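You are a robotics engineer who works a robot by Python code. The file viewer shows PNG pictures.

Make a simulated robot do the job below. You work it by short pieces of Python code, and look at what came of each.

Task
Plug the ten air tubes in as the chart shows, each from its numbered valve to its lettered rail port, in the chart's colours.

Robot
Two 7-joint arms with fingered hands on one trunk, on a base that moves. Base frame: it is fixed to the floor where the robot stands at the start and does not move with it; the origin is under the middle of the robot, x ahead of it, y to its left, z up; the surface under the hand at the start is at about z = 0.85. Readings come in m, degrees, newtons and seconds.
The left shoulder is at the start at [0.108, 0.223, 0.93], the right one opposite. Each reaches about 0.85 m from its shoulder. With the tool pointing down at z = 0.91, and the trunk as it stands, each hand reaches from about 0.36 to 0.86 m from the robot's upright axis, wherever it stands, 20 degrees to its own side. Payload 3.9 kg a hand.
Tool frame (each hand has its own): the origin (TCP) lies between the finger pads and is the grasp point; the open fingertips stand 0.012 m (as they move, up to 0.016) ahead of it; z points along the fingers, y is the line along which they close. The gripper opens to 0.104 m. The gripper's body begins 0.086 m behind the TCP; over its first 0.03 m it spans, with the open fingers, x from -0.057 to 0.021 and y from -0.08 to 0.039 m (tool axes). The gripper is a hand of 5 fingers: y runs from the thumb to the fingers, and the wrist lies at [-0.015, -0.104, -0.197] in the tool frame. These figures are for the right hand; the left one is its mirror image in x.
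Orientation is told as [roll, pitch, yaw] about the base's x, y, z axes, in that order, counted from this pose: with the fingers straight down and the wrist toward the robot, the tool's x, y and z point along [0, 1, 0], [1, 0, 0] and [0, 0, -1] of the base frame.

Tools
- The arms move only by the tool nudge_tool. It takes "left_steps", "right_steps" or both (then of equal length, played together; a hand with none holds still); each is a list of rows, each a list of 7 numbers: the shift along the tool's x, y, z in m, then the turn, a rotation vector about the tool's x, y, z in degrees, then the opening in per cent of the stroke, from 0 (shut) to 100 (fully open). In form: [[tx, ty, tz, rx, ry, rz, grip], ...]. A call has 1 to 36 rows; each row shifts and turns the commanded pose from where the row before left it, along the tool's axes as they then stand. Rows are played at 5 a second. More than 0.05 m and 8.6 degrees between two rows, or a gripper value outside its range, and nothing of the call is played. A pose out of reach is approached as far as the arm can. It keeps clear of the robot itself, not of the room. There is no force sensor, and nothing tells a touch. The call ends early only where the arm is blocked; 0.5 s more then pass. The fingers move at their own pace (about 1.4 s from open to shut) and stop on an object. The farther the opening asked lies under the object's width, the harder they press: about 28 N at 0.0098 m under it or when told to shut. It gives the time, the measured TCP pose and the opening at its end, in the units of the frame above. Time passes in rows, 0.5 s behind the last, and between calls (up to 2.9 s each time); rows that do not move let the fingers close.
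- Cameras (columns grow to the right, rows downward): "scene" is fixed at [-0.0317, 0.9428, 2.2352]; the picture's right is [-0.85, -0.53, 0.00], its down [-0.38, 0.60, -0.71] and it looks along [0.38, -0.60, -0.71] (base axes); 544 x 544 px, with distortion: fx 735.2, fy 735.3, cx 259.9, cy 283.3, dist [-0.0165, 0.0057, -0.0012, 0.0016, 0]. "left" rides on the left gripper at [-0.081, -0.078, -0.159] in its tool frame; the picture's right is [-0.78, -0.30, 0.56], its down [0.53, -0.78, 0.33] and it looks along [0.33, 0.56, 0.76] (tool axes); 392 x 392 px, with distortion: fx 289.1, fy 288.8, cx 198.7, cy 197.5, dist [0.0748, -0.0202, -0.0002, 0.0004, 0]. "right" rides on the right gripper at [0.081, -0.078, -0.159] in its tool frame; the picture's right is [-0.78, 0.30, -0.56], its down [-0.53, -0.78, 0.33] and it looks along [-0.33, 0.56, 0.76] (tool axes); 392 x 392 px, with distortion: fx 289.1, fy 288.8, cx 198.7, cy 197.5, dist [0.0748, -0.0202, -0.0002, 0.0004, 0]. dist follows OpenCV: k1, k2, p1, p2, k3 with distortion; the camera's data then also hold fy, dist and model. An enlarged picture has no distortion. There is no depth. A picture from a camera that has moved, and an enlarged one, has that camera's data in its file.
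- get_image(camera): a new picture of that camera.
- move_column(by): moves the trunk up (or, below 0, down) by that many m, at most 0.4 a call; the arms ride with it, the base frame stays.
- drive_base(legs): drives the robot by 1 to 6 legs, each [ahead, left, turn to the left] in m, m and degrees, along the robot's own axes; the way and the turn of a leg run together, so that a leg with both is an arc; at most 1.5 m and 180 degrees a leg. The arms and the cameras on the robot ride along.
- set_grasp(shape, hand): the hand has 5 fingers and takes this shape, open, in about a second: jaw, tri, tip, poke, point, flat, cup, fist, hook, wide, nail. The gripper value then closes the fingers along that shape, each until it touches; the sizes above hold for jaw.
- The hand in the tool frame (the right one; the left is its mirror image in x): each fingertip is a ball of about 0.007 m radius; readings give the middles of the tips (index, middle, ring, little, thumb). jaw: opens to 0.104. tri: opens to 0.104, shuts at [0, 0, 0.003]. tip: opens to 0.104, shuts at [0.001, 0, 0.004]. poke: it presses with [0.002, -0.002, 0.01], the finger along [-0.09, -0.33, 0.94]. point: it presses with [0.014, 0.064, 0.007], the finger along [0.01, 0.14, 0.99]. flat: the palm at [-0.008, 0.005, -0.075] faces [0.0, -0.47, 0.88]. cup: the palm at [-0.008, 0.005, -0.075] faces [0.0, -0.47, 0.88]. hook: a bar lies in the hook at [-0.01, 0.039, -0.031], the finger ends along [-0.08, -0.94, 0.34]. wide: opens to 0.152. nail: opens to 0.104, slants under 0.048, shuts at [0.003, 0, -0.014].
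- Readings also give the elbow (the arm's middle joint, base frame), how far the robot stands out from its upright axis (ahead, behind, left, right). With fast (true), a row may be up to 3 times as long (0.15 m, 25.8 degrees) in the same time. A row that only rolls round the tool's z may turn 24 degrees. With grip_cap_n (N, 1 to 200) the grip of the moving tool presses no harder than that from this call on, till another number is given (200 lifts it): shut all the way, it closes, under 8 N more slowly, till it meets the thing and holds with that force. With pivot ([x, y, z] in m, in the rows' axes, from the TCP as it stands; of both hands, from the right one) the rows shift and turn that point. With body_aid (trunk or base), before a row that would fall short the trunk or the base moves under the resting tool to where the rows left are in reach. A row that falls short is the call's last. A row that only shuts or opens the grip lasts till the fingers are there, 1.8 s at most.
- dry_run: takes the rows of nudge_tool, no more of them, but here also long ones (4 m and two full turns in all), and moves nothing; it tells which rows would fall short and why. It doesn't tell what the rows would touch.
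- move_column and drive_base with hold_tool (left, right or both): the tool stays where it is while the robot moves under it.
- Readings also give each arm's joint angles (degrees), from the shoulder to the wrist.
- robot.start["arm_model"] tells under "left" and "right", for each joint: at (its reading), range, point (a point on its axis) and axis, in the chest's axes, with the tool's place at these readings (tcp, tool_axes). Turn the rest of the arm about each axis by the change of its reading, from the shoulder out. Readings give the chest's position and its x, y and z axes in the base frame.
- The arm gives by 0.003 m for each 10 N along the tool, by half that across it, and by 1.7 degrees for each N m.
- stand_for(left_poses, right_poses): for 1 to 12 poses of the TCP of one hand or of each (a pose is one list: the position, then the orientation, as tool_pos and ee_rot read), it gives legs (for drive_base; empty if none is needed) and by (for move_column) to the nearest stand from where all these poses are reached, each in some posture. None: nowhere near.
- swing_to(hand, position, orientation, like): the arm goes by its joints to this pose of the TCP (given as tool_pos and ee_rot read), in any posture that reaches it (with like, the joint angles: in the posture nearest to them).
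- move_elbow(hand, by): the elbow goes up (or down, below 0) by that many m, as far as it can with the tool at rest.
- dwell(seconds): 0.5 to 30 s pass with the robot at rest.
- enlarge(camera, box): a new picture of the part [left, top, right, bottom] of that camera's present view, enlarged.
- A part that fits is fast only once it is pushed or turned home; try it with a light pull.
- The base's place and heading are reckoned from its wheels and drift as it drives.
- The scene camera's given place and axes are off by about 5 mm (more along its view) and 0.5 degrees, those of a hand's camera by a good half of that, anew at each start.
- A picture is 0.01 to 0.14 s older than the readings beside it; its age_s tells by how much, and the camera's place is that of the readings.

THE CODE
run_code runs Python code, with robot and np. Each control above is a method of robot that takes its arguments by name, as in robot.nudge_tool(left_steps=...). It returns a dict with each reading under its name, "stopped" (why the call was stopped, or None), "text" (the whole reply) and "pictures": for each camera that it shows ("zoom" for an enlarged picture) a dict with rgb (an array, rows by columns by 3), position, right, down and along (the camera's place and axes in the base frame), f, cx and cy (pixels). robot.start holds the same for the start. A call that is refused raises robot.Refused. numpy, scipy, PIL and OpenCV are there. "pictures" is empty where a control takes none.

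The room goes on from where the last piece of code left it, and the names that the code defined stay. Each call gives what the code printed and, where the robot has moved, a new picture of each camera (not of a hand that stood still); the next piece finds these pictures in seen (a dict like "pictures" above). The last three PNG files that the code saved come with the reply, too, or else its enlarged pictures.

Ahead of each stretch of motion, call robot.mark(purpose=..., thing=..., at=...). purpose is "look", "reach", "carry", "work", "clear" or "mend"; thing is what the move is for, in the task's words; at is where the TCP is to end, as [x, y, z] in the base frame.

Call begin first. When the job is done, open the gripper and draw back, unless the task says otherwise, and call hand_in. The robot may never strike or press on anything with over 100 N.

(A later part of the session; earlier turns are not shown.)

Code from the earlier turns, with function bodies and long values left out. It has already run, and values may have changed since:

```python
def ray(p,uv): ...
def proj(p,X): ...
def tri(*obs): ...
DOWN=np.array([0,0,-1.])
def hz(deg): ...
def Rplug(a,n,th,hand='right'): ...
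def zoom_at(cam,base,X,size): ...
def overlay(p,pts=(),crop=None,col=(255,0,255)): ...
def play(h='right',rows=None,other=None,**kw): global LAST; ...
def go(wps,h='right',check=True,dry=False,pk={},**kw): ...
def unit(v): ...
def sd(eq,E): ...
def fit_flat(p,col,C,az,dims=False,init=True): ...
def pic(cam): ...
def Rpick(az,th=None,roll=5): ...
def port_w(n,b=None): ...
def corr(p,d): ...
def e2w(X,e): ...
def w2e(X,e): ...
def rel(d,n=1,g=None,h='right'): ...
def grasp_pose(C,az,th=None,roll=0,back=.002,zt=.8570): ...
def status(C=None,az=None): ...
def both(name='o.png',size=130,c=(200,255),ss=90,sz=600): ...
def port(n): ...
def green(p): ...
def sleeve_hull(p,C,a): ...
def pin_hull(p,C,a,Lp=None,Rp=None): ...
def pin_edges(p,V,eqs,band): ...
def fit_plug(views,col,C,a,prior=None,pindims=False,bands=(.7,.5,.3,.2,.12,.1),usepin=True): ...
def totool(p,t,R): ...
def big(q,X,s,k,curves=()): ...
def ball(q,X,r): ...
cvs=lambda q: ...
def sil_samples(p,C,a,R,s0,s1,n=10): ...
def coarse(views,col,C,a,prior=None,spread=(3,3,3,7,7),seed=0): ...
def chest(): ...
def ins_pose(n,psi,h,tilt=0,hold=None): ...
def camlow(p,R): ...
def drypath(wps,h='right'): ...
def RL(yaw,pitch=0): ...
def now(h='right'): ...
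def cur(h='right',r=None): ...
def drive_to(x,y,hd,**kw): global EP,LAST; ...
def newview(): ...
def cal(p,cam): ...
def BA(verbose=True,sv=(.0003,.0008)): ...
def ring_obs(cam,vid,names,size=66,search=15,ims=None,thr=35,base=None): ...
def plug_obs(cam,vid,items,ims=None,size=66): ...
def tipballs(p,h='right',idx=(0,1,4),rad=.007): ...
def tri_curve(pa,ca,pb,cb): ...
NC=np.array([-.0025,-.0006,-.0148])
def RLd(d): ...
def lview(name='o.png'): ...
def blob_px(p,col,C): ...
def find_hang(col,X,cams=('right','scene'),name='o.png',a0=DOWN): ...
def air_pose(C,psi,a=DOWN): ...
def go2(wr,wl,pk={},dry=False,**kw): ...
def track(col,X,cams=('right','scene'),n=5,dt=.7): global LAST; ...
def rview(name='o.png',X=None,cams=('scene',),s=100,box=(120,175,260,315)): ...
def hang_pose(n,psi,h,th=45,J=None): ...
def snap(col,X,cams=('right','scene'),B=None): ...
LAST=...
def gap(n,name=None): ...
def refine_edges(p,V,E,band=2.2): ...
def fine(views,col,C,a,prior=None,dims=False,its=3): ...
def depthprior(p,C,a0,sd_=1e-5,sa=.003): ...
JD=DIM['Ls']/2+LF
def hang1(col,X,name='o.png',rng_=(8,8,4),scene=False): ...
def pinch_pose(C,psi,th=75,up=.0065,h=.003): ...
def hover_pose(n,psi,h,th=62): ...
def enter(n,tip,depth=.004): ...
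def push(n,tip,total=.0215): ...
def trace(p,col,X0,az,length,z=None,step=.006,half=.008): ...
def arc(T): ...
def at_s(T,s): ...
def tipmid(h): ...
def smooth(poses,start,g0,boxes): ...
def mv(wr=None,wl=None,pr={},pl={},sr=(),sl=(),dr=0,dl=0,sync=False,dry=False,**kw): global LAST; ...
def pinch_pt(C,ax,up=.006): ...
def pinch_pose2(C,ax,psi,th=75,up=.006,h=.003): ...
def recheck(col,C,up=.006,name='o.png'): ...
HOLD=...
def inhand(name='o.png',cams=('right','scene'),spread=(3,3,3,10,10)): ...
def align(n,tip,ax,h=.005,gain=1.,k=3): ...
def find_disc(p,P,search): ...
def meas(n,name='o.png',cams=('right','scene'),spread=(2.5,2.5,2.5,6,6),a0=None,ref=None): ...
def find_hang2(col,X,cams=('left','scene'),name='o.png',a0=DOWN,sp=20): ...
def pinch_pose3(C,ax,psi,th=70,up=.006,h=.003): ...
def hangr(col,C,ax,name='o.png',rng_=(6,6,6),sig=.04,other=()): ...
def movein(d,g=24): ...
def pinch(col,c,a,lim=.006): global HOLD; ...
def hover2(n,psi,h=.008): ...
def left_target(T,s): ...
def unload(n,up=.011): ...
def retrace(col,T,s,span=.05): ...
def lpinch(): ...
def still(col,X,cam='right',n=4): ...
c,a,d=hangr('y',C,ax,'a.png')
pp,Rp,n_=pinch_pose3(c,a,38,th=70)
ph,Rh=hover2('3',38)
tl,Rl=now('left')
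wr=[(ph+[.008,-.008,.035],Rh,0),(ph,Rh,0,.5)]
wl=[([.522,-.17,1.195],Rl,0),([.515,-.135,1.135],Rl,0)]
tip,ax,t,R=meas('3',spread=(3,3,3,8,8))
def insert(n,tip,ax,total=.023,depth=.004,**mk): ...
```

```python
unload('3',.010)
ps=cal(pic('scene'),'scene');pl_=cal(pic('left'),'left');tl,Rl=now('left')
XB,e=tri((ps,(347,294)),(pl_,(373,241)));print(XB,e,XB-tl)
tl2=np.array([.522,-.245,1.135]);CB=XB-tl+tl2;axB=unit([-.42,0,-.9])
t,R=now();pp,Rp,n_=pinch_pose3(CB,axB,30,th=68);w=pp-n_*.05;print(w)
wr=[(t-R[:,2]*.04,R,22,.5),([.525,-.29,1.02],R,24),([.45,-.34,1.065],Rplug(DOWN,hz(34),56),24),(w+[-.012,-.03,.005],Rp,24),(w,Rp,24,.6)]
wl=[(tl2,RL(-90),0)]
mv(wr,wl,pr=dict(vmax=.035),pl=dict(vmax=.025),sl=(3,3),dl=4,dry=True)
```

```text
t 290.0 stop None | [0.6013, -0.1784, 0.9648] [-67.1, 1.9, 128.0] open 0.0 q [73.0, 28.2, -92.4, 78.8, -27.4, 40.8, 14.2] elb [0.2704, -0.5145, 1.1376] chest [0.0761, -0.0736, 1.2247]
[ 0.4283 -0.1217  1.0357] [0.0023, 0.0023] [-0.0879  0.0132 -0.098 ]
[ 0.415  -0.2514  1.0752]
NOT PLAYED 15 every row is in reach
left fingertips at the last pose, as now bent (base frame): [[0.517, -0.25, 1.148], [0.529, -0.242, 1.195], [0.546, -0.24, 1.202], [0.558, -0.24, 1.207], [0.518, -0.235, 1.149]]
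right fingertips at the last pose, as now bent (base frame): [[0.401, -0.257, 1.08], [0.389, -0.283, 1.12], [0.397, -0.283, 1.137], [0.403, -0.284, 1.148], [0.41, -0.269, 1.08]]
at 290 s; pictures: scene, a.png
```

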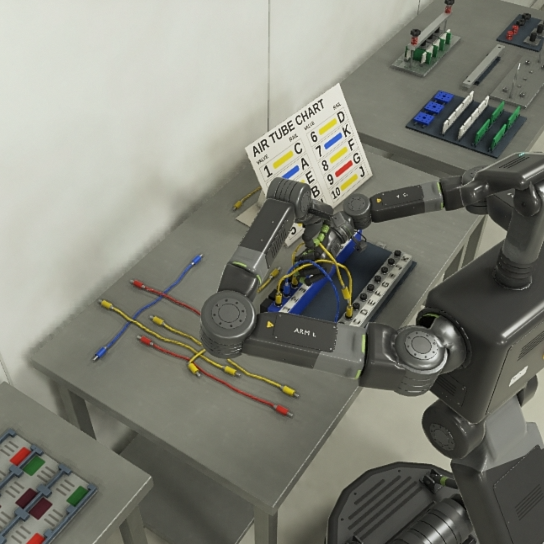

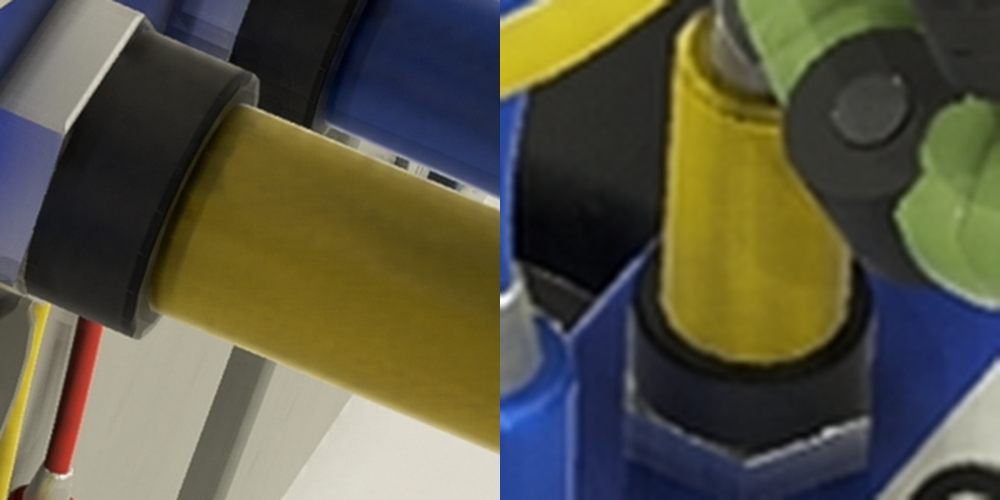

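```python
print(LAST['right_fingertips'])
robot.mark(purpose='clear',thing='yellow tube at valve 3',at=[float(x) for x in t-R[:,2]*.04])
play('right',rel([0,0,0],1,20))
robot.mark(purpose='reach',thing='yellow tube, rail end',at=[float(x) for x in pp])
mv(wr,wl,pr=dict(vmax=.035),pl=dict(vmax=.025),sl=(3,3),dl=4)
still('y',CB)
c,a,d=hangr('y',CB,axB,rng_=(12,12,12),sig=.1)
```

```text
[[0.0066, 0.0035, -0.0129], [-0.008, -0.003, -0.0586], [-0.0248, -0.0041, -0.0666], [-0.0371, -0.0055, -0.0714], [0.0037, -0.011, -0.0135]]
t 291.0 stop None | [0.6025, -0.1792, 0.9653] [-67.1, 1.9, 128.0] open 0.0206 q [73.0, 28.2, -92.4, 78.7, -27.4, 40.9, 14.1] elb [0.2704, -0.5145, 1.1376] chest [0.0761, -0.0739, 1.2247]
15 rows
t 295.3 stop None | [0.4157, -0.2505, 1.0765] [-46.2, -13.0, 119.8] open 0.0236 q [92.3, 60.5, -99.0, 119.8, -31.5, 41.1, 57.3] elb [0.1265, -0.6128, 1.232] chest [0.0758, -0.0739, 1.2321]
t 295.3 stop None | [0.5205, -0.2444, 1.1361] [0.1, -0.1, -89.9] open 0.0001 q [99.7, 27.0, -84.0, 95.7, 100.5, -62.0, -2.2] elb [0.5027, 0.1569, 1.2785] chest [0.0758, -0.0739, 1.2321]
swing mm 0.01
plug [ 0.4355 -0.2347  1.0382] [-0.462 -0.031 -0.886] | in tool [-17.4  -4.6  35.5] theta 71.0 ay -0.0 corr [ 40.8  24.3 -17.9] [(90, 57)] 0.7
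at 296 s; pictures: scene, right, left, o.png
```

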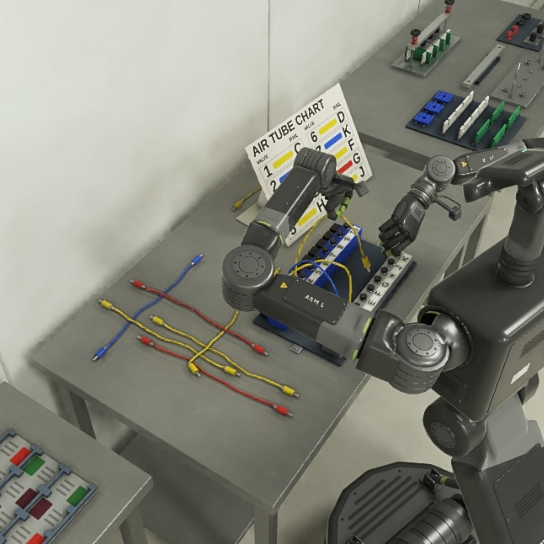

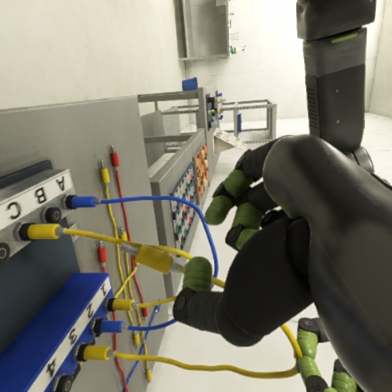

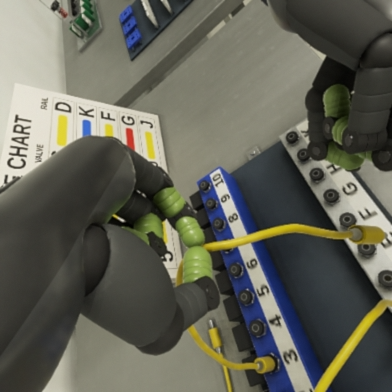

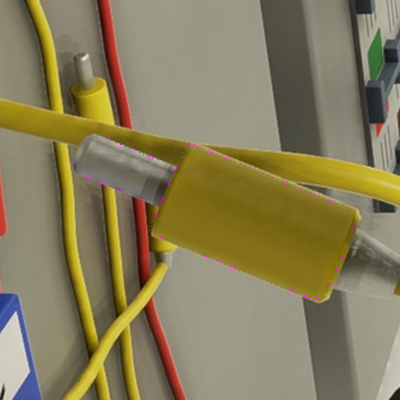

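```python
pp,Rp,n_=pinch_pose3(c,a,30,th=69)
go([(pp-n_*.02,Rp,24,.6),(pp,Rp,24,.4)],pk=dict(vmax=.03))
pinch('y',c,a)
```

```text
t 297.1 stop None | [0.456, -0.226, 1.0579] [-44.6, -13.1, 120.4] open 0.0236 q [92.2, 51.0, -99.0, 111.9, -31.3, 41.1, 58.8] elb [0.1801, -0.5972, 1.2241] chest [0.0752, -0.0748, 1.2215]
plug [ 0.4367 -0.2355  1.038 ] [-0.427 -0.01  -0.904] | in tool [  3.3  -1.8 -12.4] theta 66.6 ay -0.0 corr [-1.  -1.1  0.5] [(102, 56)] 0.86
t 299.1 stop None | [0.4545, -0.2288, 1.059] [-44.6, -13.1, 120.4] open 0.0 q [92.3, 51.4, -99.0, 112.2, -31.3, 41.2, 58.8] elb [0.1761, -0.5962, 1.2251] chest [0.0753, -0.0748, 1.2215]
[0.005, 0.0043, -0.013] [0.0029, -0.0095, -0.0137]
lean [-25.7   9.3] a_tool [0.877 0.157 0.454] theta 62.6 J [  9.9  -4.4 -11.9] [(95, 54)] 0.29
at 300 s; pictures: scene, right, o.png, a.png
```

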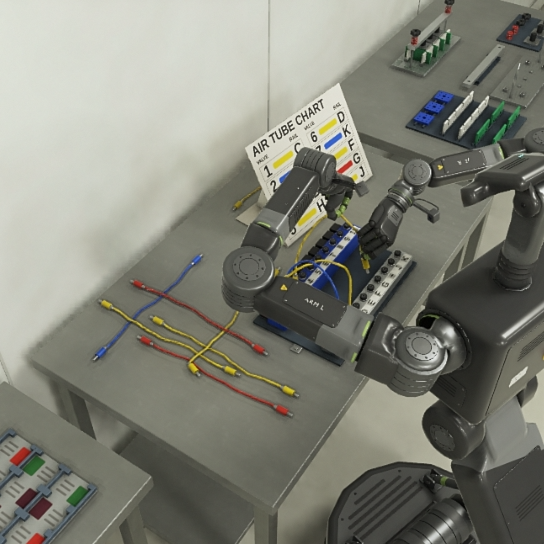

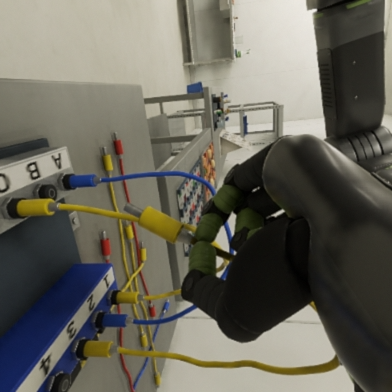

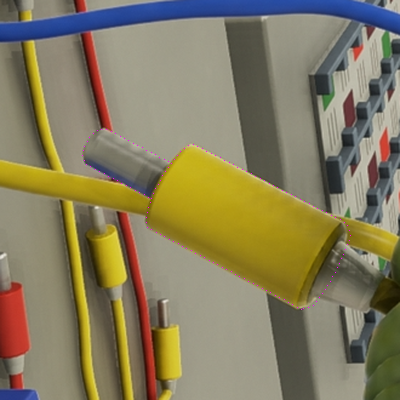

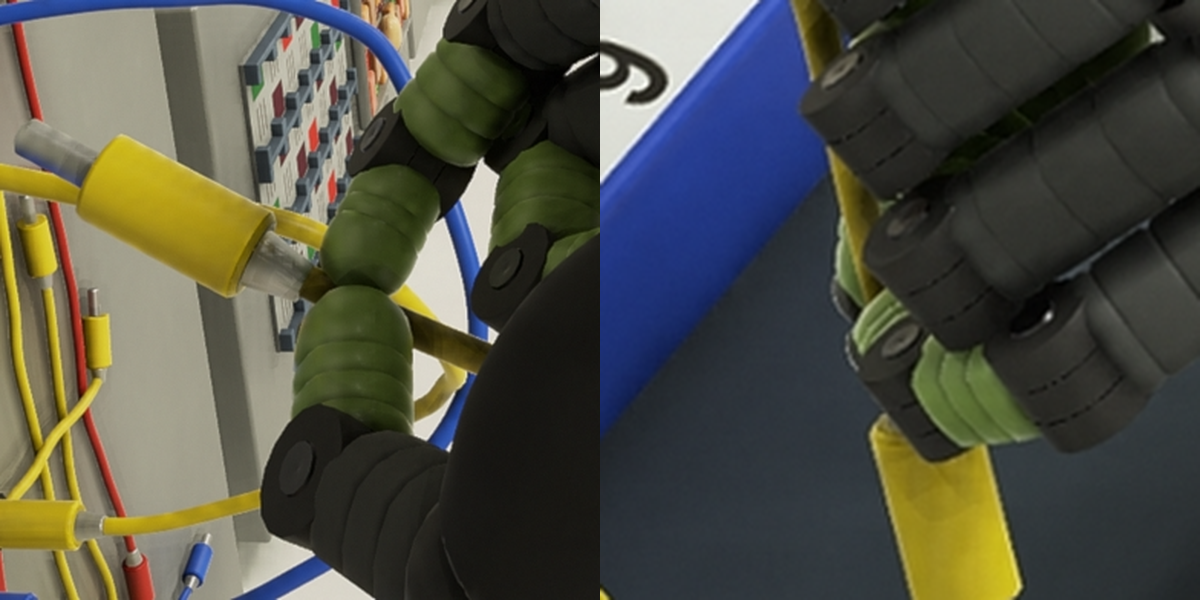

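```python
HOLD.update(c=np.array([.0088,-.0018,-.009])+unit([.9,.05,.42])*JD,a=unit([.9,.05,.42]))
inhand('a.png')
S1=cal(pic('scene'),'scene')
p=cal(zoom_at('scene',S1,[.78,0,.85],180),'scene')
T4=trace(p,'r',(.615,-.002),0,.34);print(T4[::4].round(4));overlay(p,[proj(p,T4)]).resize((900,900)).save('o.png')
```

```text
lean [-25.7   9.3] a_tool [0.877 0.158 0.455] theta 62.6 J [ 9.2 -2.7 -8.4] [(102, 55), (88, 50)] 0.85
[[ 0.615  -0.0099  0.853 ]
 [ 0.639  -0.0165  0.853 ]
 [ 0.663  -0.0171  0.853 ]
 [ 0.6871 -0.0167  0.853 ]
 [ 0.711  -0.0176  0.853 ]
 [ 0.735  -0.0187  0.853 ]
 [ 0.7588 -0.0224  0.853 ]
 [ 0.7824 -0.0268  0.853 ]
 [ 0.8063 -0.0294  0.853 ]
 [ 0.8303 -0.0298  0.853 ]
 [ 0.8543 -0.0286  0.853 ]
 [ 0.8783 -0.0305  0.853 ]
 [ 0.9023 -0.0298  0.853 ]
 [ 0.9262 -0.0275  0.853 ]
 [ 0.9502 -0.0254  0.853 ]]
at 300 s; pictures: a.png, o.png
```

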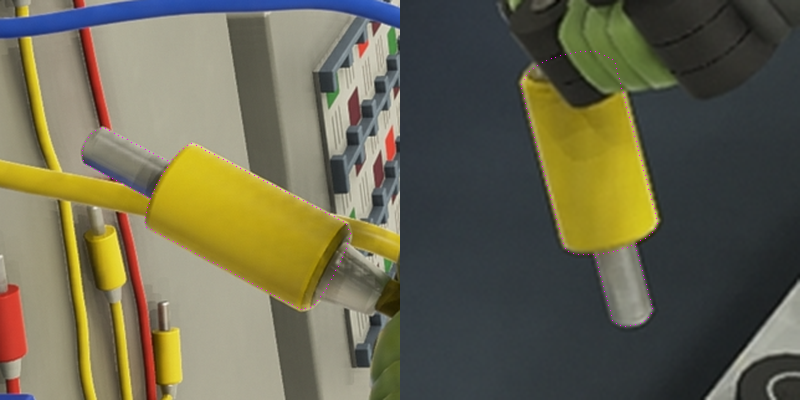

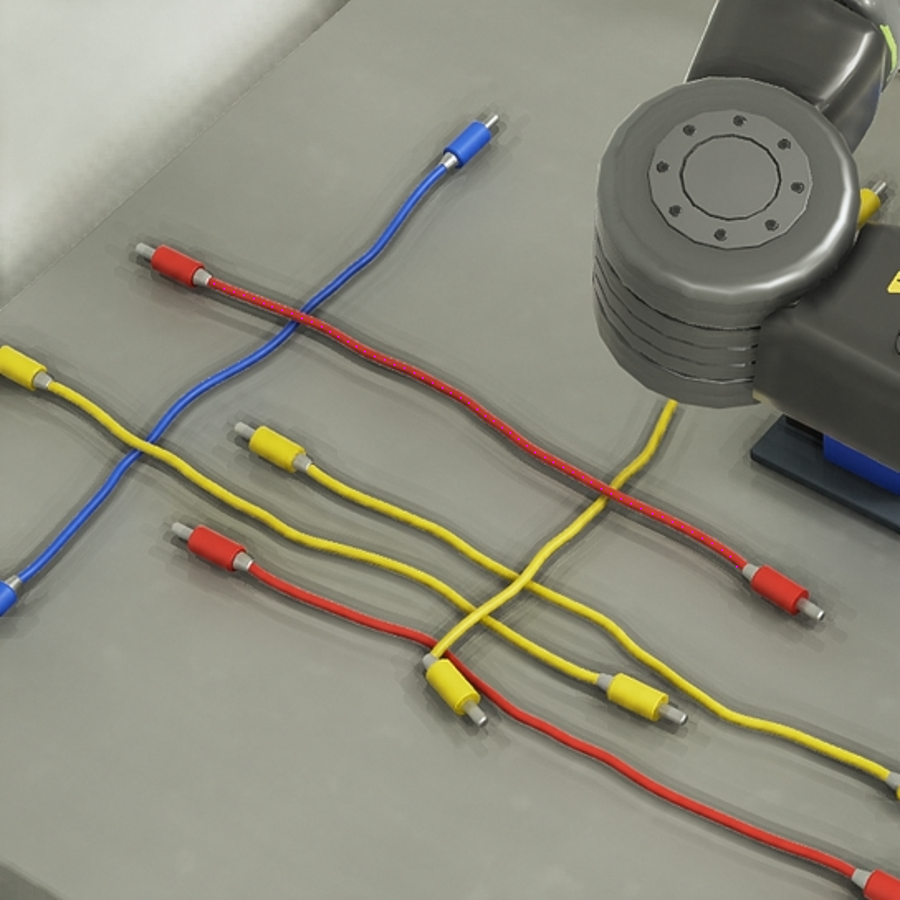

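```python
J_=HOLD['c']-HOLD['a']*JD;a_=unit([.89,.08,.44]);HOLD.update(c=J_+a_*JD,a=a_)
eL,RgL,az=left_target(T4,.122);print(eL,az);RgL=RL(-90-5)
ph,Rh=hover2('E',30);t,R=now();tl,Rl=now('left')
robot.mark(purpose='carry',thing='yellow tube plug to rail port E',at=[float(x) for x in ph])
play('left',rel([0,0,0],1,20,'left'))
wl=[(tl+[.005,.01,.035],Rl,20,.6),([.64,-.11,1.14],RgL,18),(eL+[0,0,.05],RgL,17)]
wr=[(ph+[-.003,.003,.05],Rh,0),(ph,Rh,0,.5)]
mv(wr,wl,pr=dict(vmax=.02,wmax=5),dr=2,sr=(2,))
tip,ax,t,R=meas('E',spread=(3,3,3,10,10))
```

```text
[ 0.7377 -0.0195  0.8424] -3.990738100366186
t 300.9 stop None | [0.5209, -0.2446, 1.136] [0.1, -0.1, -89.9] open 0.021 q [101.1, 26.8, -83.8, 95.3, 101.6, -62.8, -2.3] elb [0.5032, 0.1555, 1.2801] chest [0.0752, -0.0748, 1.2215]
15 rows
t 305.1 stop None | [0.4468, -0.2511, 0.9629] [-63.6, 4.9, 120.0] open 0.0 q [72.1, 58.9, -97.6, 118.4, -44.6, 23.6, 28.8] elb [0.1264, -0.61, 1.1651] chest [0.076, -0.074, 1.2245]
t 305.1 stop None | [0.7364, -0.0202, 0.8947] [0.1, 0.1, -94.9] open 0.0184 q [73.1, 35.5, -78.5, 47.2, 114.9, -68.4, -75.7] elb [0.4854, 0.2097, 1.1433] chest [0.076, -0.074, 1.2245]
tip-port mm [-4.84  3.38  8.49] lean deg [-6.3  3.2] J [ 8.7 -3.  -7.4] ring shift [([-0.05, -0.4], 56), ([0.02, 0.05], 38)] [(104, 51), (62, 33)] 0.74
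at 305 s; pictures: scene, right, left, o.png
```

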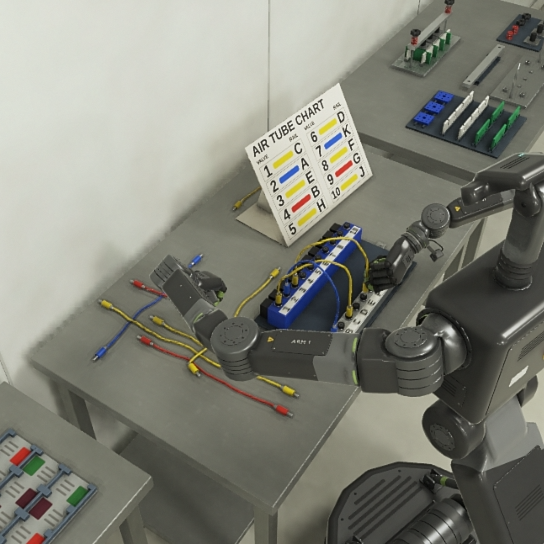

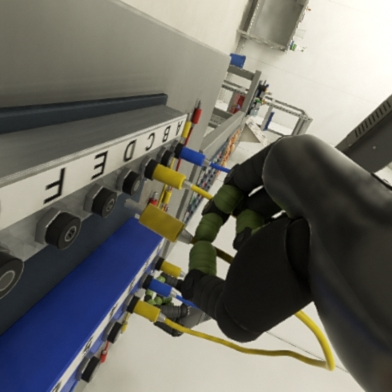

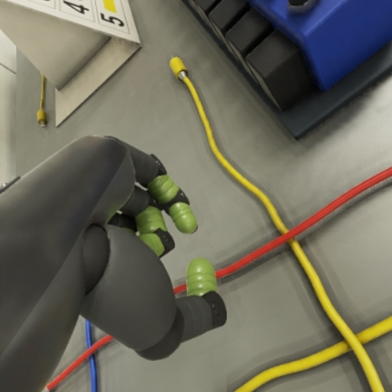

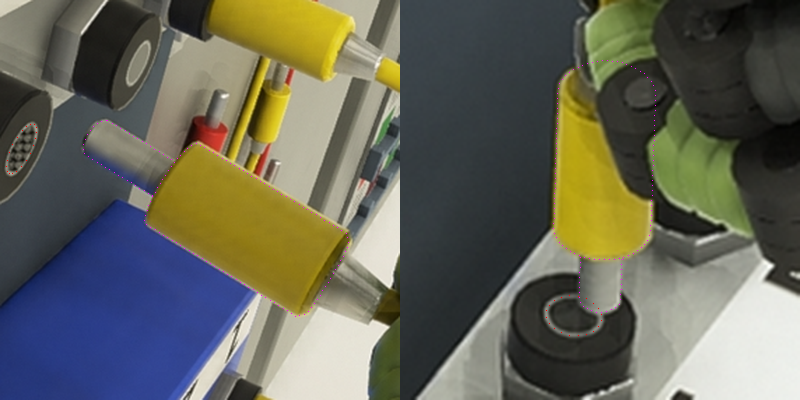

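```python
align('E',tip,ax,h=.006,gain=.9)
tip,ax,t,R=meas('E')
if np.linalg.norm((tip-port('E'))[:2])<.004 and np.linalg.norm(ax[:2])<.09: insert('E',tip,ax)
```

```text
t 306.4 stop None | [0.4458, -0.251, 0.9615] [-67.0, 10.3, 119.5] open 0.0 q [72.1, 59.6, -99.1, 120.4, -49.3, 19.4, 26.8] elb [0.1249, -0.6109, 1.1618] chest [0.076, -0.074, 1.2245]
tip-port mm [-0.32 -0.59  6.63] lean deg [-0.8  0.4] J [ 9.1 -3.1 -7.1] ring shift [([0.59, -0.5], 61), ([-0.02, 0.03], 42)] [(101, 51), (58, 28)] 0.7
t 307.8 stop None | [0.4464, -0.2517, 0.9515] [-67.0, 10.3, 119.6] open 0.0 q [69.9, 59.1, -98.3, 119.3, -48.9, 19.3, 24.7] elb [0.1242, -0.6101, 1.1564] chest [0.0757, -0.0739, 1.2245]
tip-port mm [-0.16 -0.33 -4.22] lean deg [-1.1  0.5] J [ 8.6 -3.1 -8.2] ring shift [(None, 24), ([0.05, 0.01], 26)] [(97, 31), (58, 21)] 0.99
straighten [-0.1  0.1]
t 309.5 stop None | [0.4471, -0.2505, 0.9394] [-67.4, 10.5, 119.3] open 0.0 q [67.2, 58.3, -97.3, 117.9, -48.5, 19.0, 22.2] elb [0.1235, -0.6075, 1.1476] chest [0.0736, -0.074, 1.2236]
at 310 s; pictures: scene, right, o.png, a.png
```

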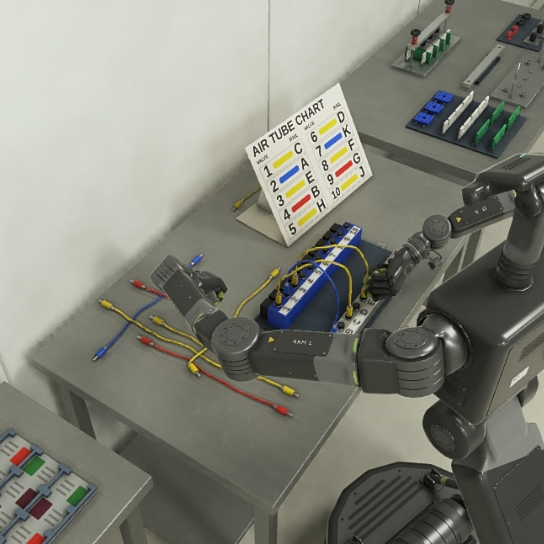

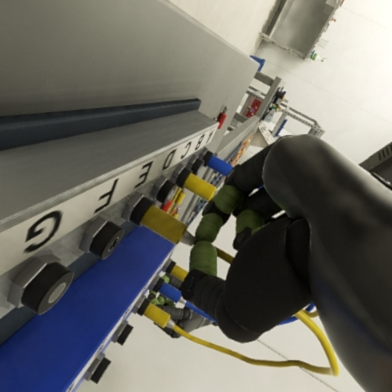

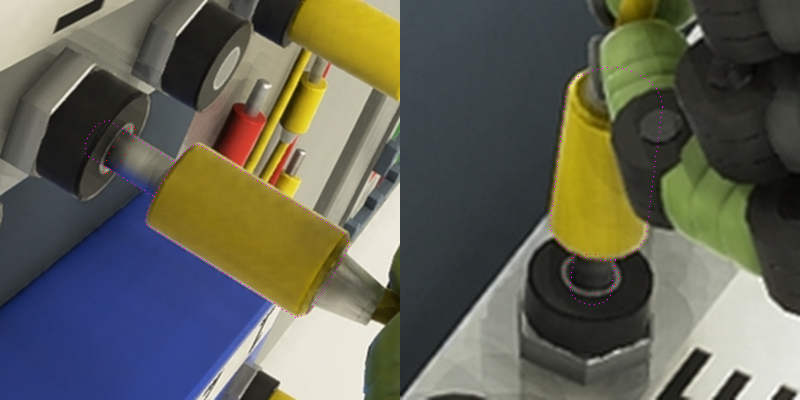

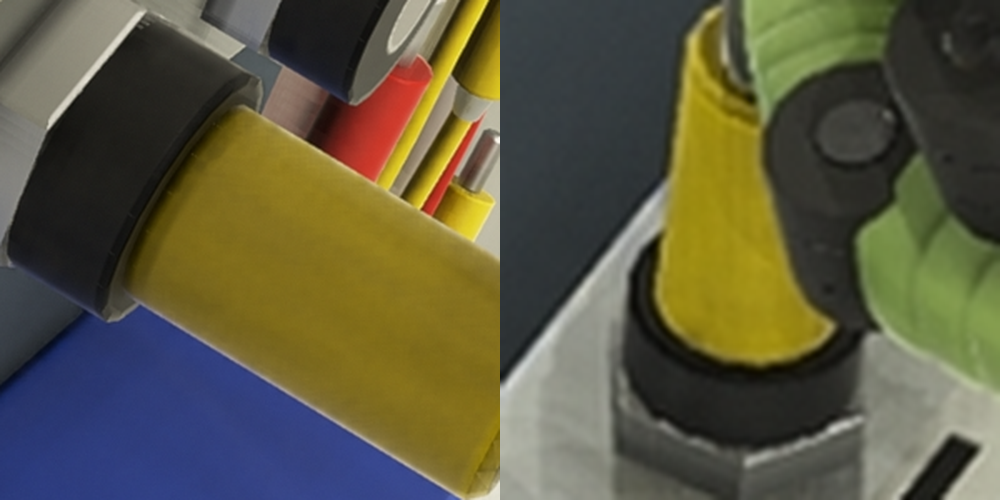

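```python
unload('E',.010)
pl_=cal(pic('left'),'left');Tq=trace(pl_,'r',(.70,-.017),-3,.05,z=.856,half=.006);print(Tq.round(4))
t,R=now();tl,Rl=now('left')
X4=np.array([.736,np.interp(.736,Tq[:,0],Tq[:,1]),.8590]);eL=X4-Rl@NC;print(X4)
robot.mark(purpose='clear',thing='yellow tube at rail port E',at=[float(x) for x in t-R[:,2]*.05])
play('right',rel([0,0,0],1,20))
robot.mark(purpose='reach',thing='red tube for valve 4',at=[float(x) for x in eL])
mv([(t-R[:,2]*.02,R,22,.4),(t-R[:,2]*.055+[0,0,.005],R,24)],[(eL+[0,0,.012],Rl,16,.5),(eL,Rl,16,.15)],pr=dict(vmax=.03),pl=dict(vmax=.03))
lpinch()
```

```text
t 310.7 stop None | [0.4454, -0.2515, 0.9418] [-67.0, 10.3, 119.4] open 0.0 q [68.0, 58.6, -97.9, 118.5, -48.8, 19.0, 23.3] elb [0.1228, -0.6079, 1.1478] chest [0.0759, -0.0744, 1.2229]
[[ 0.7001 -0.0152  0.856 ]
 [ 0.7061 -0.0155  0.856 ]
 [ 0.7121 -0.0159  0.856 ]
 [ 0.7181 -0.0163  0.856 ]
 [ 0.7241 -0.0166  0.856 ]
 [ 0.7301 -0.0169  0.856 ]
 [ 0.736  -0.0172  0.856 ]
 [ 0.742  -0.0177  0.856 ]
 [ 0.748  -0.0186  0.856 ]]
[ 0.736  -0.0172  0.859 ]
t 312.1 stop None | [0.4453, -0.2515, 0.9419] [-67.1, 10.3, 119.4] open 0.021 q [68.0, 58.6, -97.8, 118.5, -48.8, 19.0, 23.2] elb [0.1228, -0.6079, 1.1478] chest [0.0758, -0.0744, 1.2229]
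5 rows
t 313.5 stop None | [0.4002, -0.2736, 0.9686] [-67.1, 10.3, 119.4] open 0.023 q [68.7, 69.3, -96.9, 127.2, -48.2, 21.7, 22.6] elb [0.0691, -0.618, 1.1717] chest [0.0748, -0.0751, 1.2249]
t 313.5 stop None | [0.7386, -0.0172, 0.8433] [0.0, 0.0, -94.9] open 0.0176 q [68.4, 31.3, -76.5, 38.2, 114.8, -67.3, -82.9] elb [0.4871, 0.1901, 1.1161] chest [0.0748, -0.0751, 1.2249]
tip z before closing [ 0.7347 -0.016   0.8583]
t 315.7 stop None | [0.7385, -0.0174, 0.8436] [0.1, 0.1, -94.9] open 0.0 q [68.4, 31.4, -76.5, 38.5, 114.8, -67.2, -82.7] elb [0.4837, 0.1886, 1.1177] chest [0.075, -0.0752, 1.2249]
[-0.007, 0.005, -0.0127] [-0.0028, -0.0101, -0.015]
t 316.9 stop None | [0.7377, -0.0161, 0.8693] [0.1, 0.1, -94.9] open 0.0 q [70.2, 34.0, -76.2, 43.7, 113.6, -68.1, -78.8] elb [0.4867, 0.2023, 1.1294] chest [0.075, -0.0751, 1.2249]
[-0.007, 0.005, -0.0127] [-0.0028, -0.0101, -0.015]
at 318 s; pictures: scene, right, left, a.png, o.png
```

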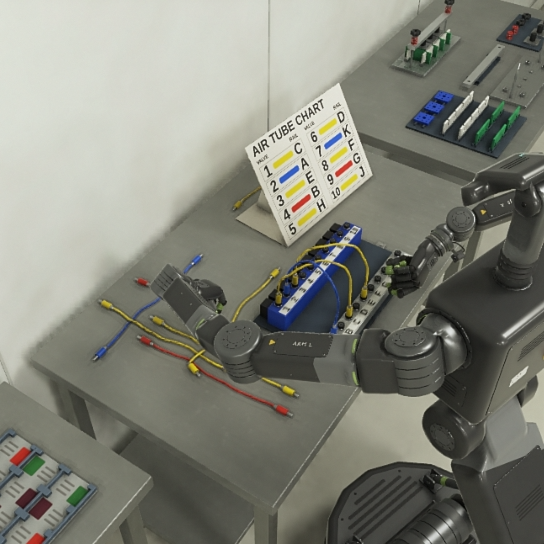

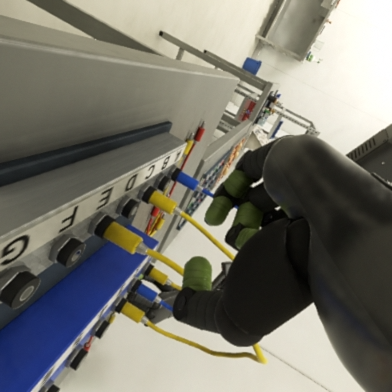

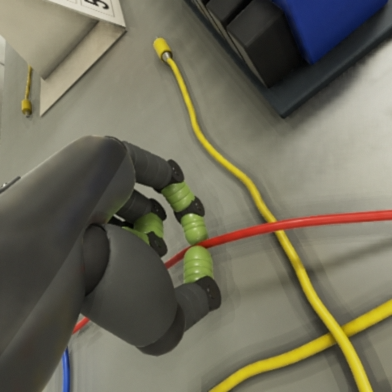

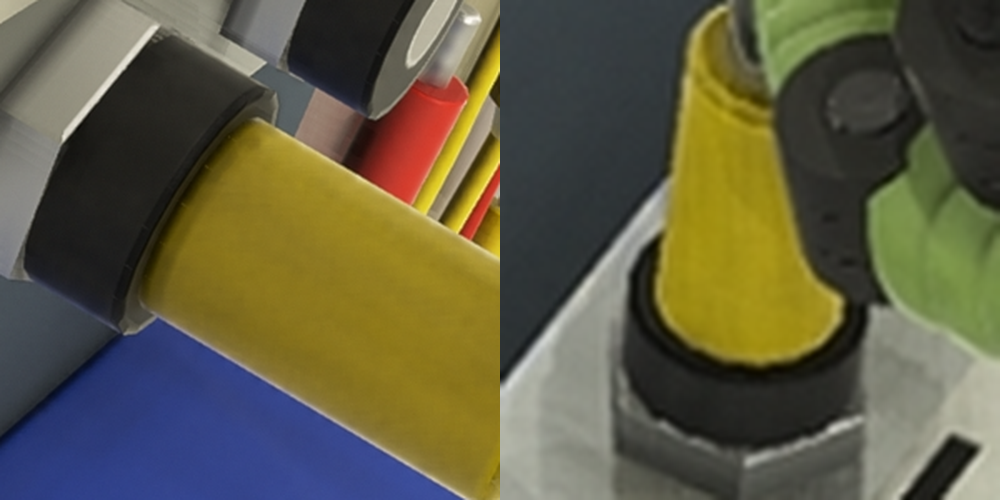

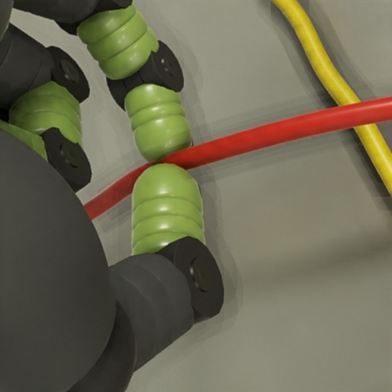

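```python
t,R=now();tl,Rl=now('left');Rl0=RL(-90)
Cexp=np.array([.632,-.255,1.025]);pp,Rp=pinch_pose(Cexp,38,th=71);wait=pp-hz(38)*.06
robot.mark(purpose='carry',thing='red tube to valve 4',at=[.562,-.255,1.235])
wl=[([.742,-.018,1.0],Rl,0),([.735,-.025,1.13],Rl0,0),([.66,-.13,1.235],Rl0,0),([.562,-.255,1.235],Rl0,0)]
wr=[([.395,-.33,1.01],R,24),([.48,-.37,1.06],Rp,24),(wait,Rp,24)]
mv(wr,wl,pl=dict(vmax=.03,acc=1),sl=(5,5,3),pr=dict(vmax=.025),dr=-1)
still('r',Cexp)
```

```text
31 rows
t 324.2 stop None | [0.5925, -0.2828, 1.0514] [-71.2, -0.1, 128.4] open 0.023 q [77.0, 40.5, -84.9, 79.5, -23.8, 55.5, 15.0] elb [0.2241, -0.5638, 1.1671] chest [0.0758, -0.0761, 1.2251]
t 324.2 stop None | [0.5599, -0.2548, 1.2351] [-0.1, -0.1, -90.0] open 0.0 q [108.6, 19.9, -79.0, 75.7, 110.6, -74.1, -12.1] elb [0.4903, 0.1224, 1.3249] chest [0.0758, -0.0761, 1.2251]
swing mm 22.93
at 327 s; pictures: scene, right, left, 1150_zoom.png, 1151_zoom.png, 1152_zoom.png
```

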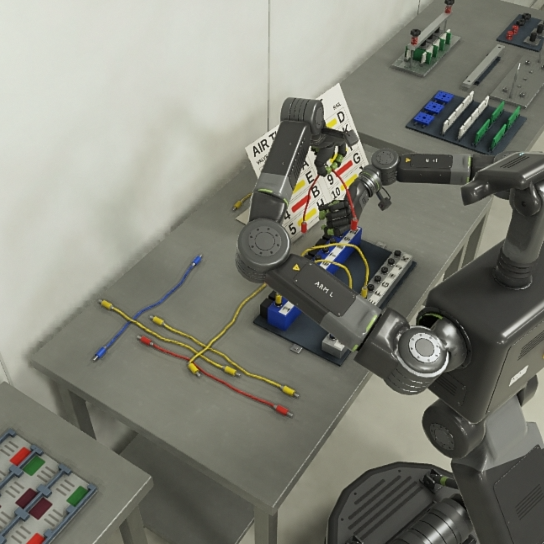

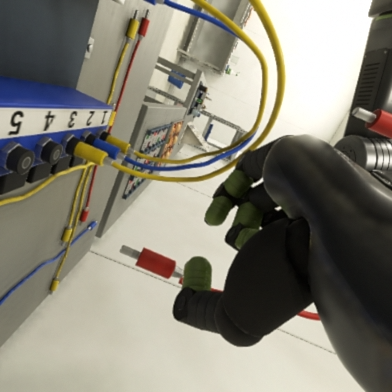

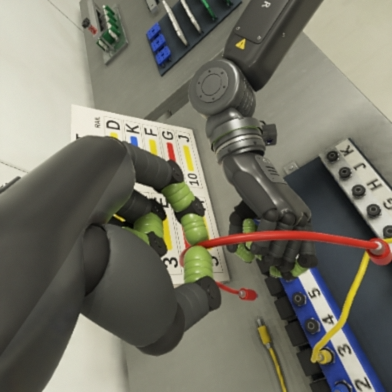

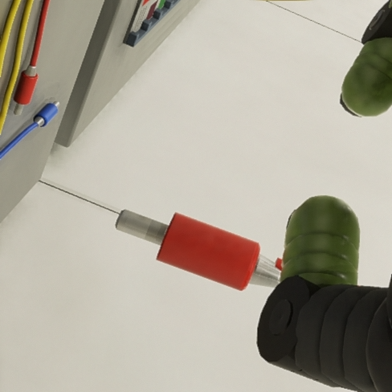

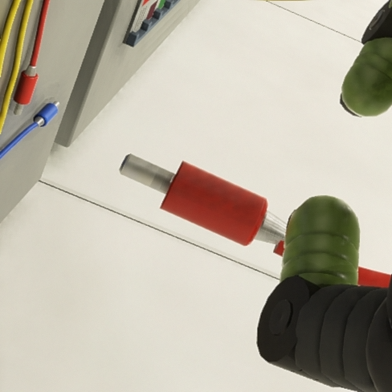

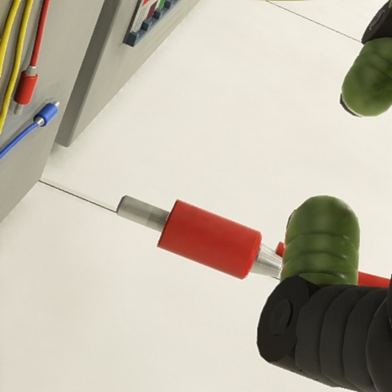

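```python
def settle(col,X,lim=1.5):
    global LAST
    for i in range(5):
        s=still(col,X)
        if s<lim:return True
        LAST=robot.dwell(seconds=float(np.clip(s/4,1,5)))
    return False
settle('r',Cexp)
c,a,d=hangr('r',Cexp,DOWN,rng_=(15,15,10),sig=.05)
```

```text
swing mm 0.01
plug [ 0.6322 -0.2773  1.0335] [ 0.001 -0.062 -0.998] | in tool [-20.4 -18.1  29.2] theta 73.3 ay -0.05 corr [46.  15.1  8.8] [(106, 67)] 0.18
at 329 s; pictures: o.png
```

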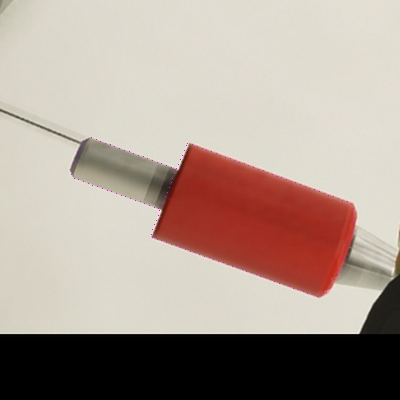

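```python
def spot(col,X,cam='right'):
    B=cal(pic(cam),cam);p=cal(zoom_at(cam,B,X,170),cam);u=blob_px(p,col,X);o,dd=ray(p,u);return o+dd*np.linalg.norm(X-o)
def settle(col,X,lim=.0015,first=0):
    global LAST
    if first:LAST=robot.dwell(seconds=first)
    for i in range(6):
        o=[spot(col,X)]
        for k in range(2):LAST=robot.dwell(seconds=.7);o.append(spot(col,X))
        s=np.ptp(o,axis=0).max();print('t',LAST['t'],'swing mm',round(s*1e3,1),np.mean(o,0).round(4))
        if s<lim:return np.mean(o,0)
        if s>3*lim:LAST=robot.dwell(seconds=float(np.clip(2.5*np.log(s/lim)-1.5,.5,6)))
    return np.mean(o,0)
X=settle('r',np.array([.632,-.262,1.033]))
c,a,d=hangr('r',X,DOWN,rng_=(12,12,8),sig=.05)
```

```text
t 331.2 swing mm 10.1 [ 0.634  -0.2634  1.0329]
t 337.4 swing mm 0.2 [ 0.6332 -0.2628  1.0326]
plug [ 0.6272 -0.2718  1.0318] [-0.005  0.    -1.   ] | in tool [-18.3 -12.1  28.3] theta 71.3 ay 0.0 corr [41.2 18.9  7.1] [(104, 68)] 0.16
at 337 s; pictures: scene, o.png
```

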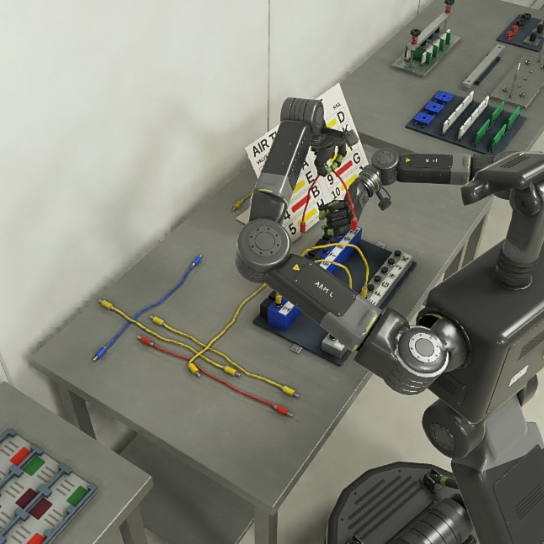

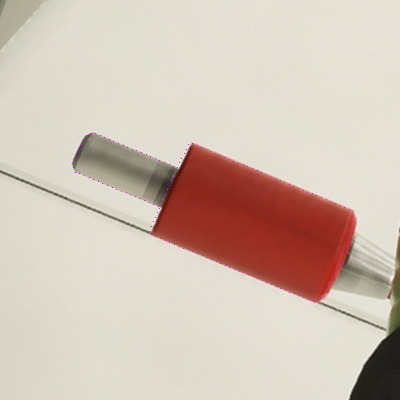

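```python
pp,Rp,n_=pinch_pose3(c,a,38,th=70)
robot.mark(purpose='reach',thing='red tube, valve end',at=[float(x) for x in pp])
go([(pp-n_*.025,Rp,24,.6),(pp,Rp,24,.4)],pk=dict(vmax=.03))
pinch('r',c,a)
```

```text
t 338.5 stop None | [0.6341, -0.2644, 1.0594] [-69.9, 0.2, 128.0] open 0.023 q [79.3, 32.6, -85.3, 69.9, -24.6, 57.2, 17.1] elb [0.2634, -0.5396, 1.1698] chest [0.076, -0.0758, 1.2251]
plug [ 0.6258 -0.2699  1.0329] [-0.027 -0.041 -0.999] | in tool [ 1.8 -0.  -9.1] theta 72.6 ay -0.01 corr [0.8 2.5 0.2] [(106, 67)] 0.1
t 340.4 stop None | [0.6348, -0.2613, 1.0578] [-69.9, 0.2, 128.0] open 0.0 q [79.3, 32.4, -85.3, 70.0, -24.7, 56.9, 17.2] elb [0.2646, -0.5362, 1.1721] chest [0.0761, -0.076, 1.2251]
[0.0038, 0.0041, -0.0127] [0.0035, -0.011, -0.0143]
lean [-4.1 -1.6] a_tool [0.961 0.024 0.276] theta 74.0 J [ 8.1 -1.9 -8.6] [(106, 67)] 0.09
at 341 s; pictures: scene, right, o.png, a.png
```

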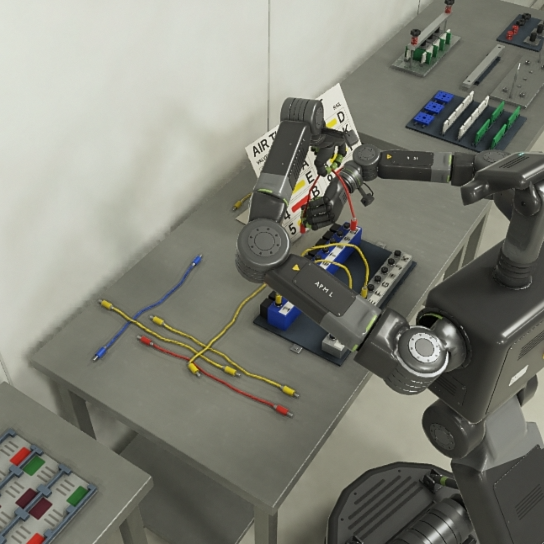

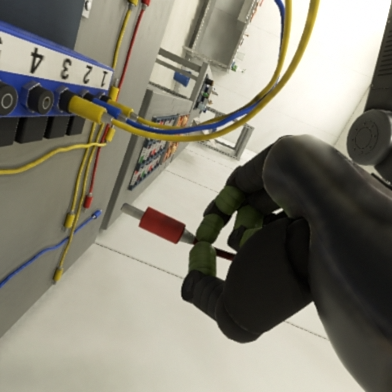

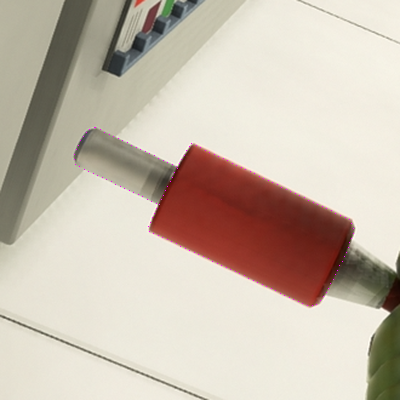

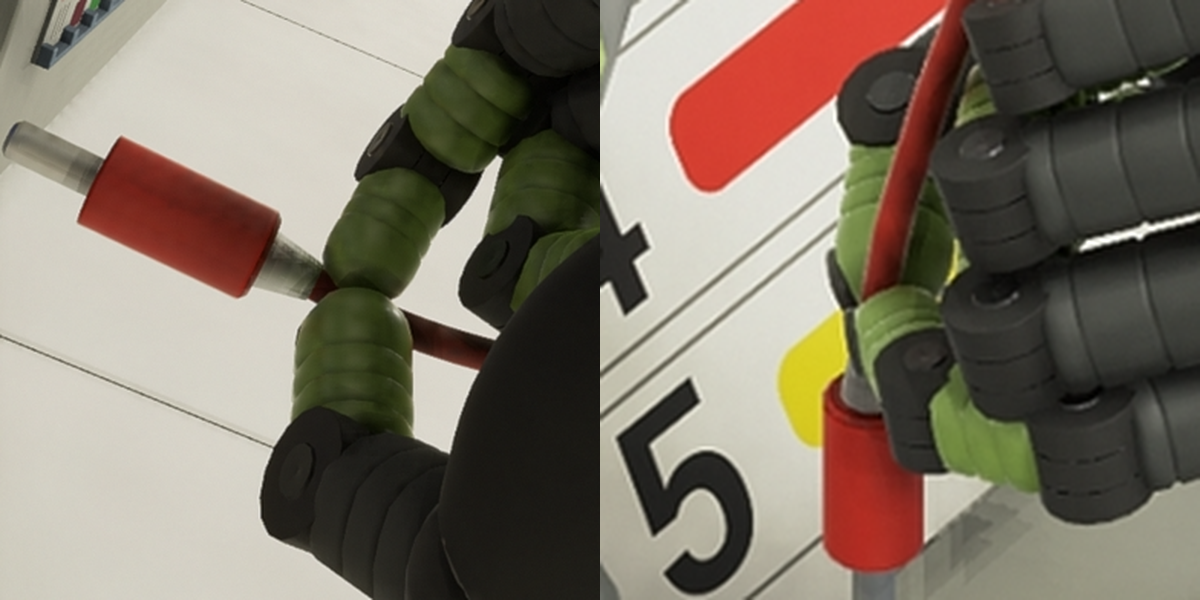

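```python
ph,Rh=hover2('4',38);t,R=now();tl,Rl=now('left')
robot.mark(purpose='carry',thing='red tube plug to valve 4',at=[float(x) for x in ph])
wr=[(ph+[.008,-.008,.04],Rh,0),(ph,Rh,0,.5)]
wl=[([.525,-.19,1.185],Rl,0),([.522,-.158,1.122],Rl,0)]
mv(wr,wl,pr=dict(vmax=.02),pl=dict(vmax=.02),sr=(3,),sl=(3,),sync=True)
tip,ax,t,R=meas('4',spread=(3,3,3,8,8))
```

```text
13 rows
t 344.1 stop None | [0.6019, -0.2159, 0.9881] [-74.2, 1.2, 128.1] open 0.0 q [69.0, 33.0, -85.1, 78.3, -25.0, 46.9, 6.7] elb [0.2477, -0.5357, 1.1214] chest [0.0758, -0.0748, 1.2243]
t 344.1 stop None | [0.5212, -0.1565, 1.1206] [-0.1, -0.1, -90.0] open 0.0 q [98.6, 41.8, -82.6, 107.0, 103.3, -63.5, -6.3] elb [0.4877, 0.2435, 1.2608] chest [0.0758, -0.0748, 1.2243]
tip-port mm [0.2  0.9  9.33] lean deg [-0.7 -0.4] J [ 7.  -2.5 -8.9] ring shift [([-0.71, -0.7], 52), ([-0.01, 0.04], 50)] [(106, 64), (41, 28)] 0.2
at 345 s; pictures: scene, right, left, o.png
```

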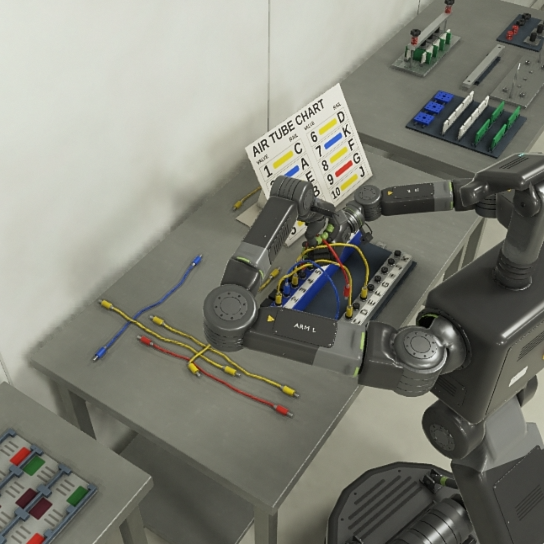

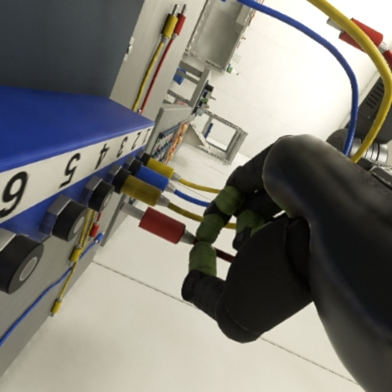

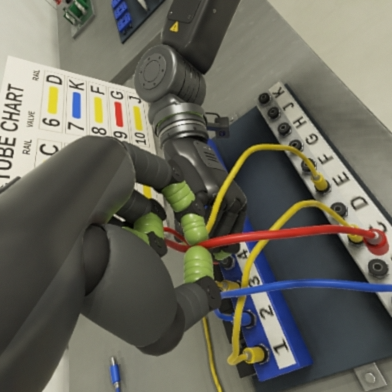

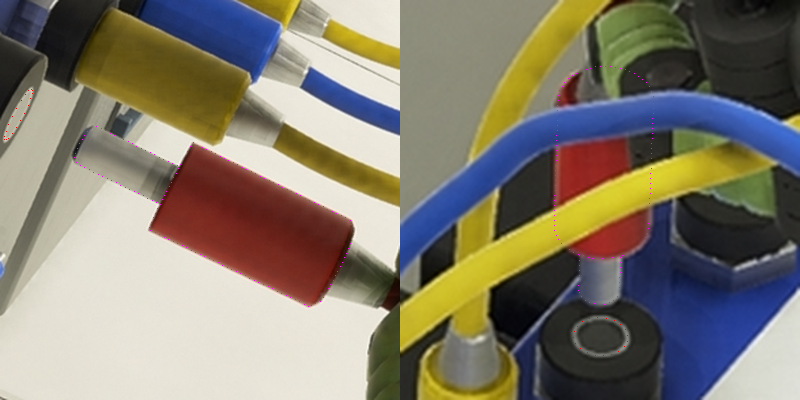

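```python
insert('4',tip,ax)
```

```text
t 346.6 stop None | [0.6012, -0.216, 0.975] [-74.2, 1.2, 128.1] open 0.0 q [67.6, 32.4, -84.8, 77.0, -25.1, 47.3, 5.2] elb [0.2451, -0.5301, 1.1132] chest [0.0757, -0.0748, 1.2243]
tip-port mm [-0.49  0.36 -3.33] lean deg [-1.1 -1.3] J [ 7.5 -1.8 -8. ] ring shift [(None, 5), ([0.0, 0.02], 29)] [(105, 45), (55, 16)] 0.25
straighten [-0.2 -0.2]
t 349.1 stop None | [0.6017, -0.2162, 0.9638] [-74.6, 1.3, 128.1] open 0.0 q [66.0, 31.6, -84.4, 75.2, -25.1, 48.0, 3.4] elb [0.2456, -0.5275, 1.1038] chest [0.0748, -0.0749, 1.2245]
at 351 s; pictures: scene, right, o.png, a.png
```

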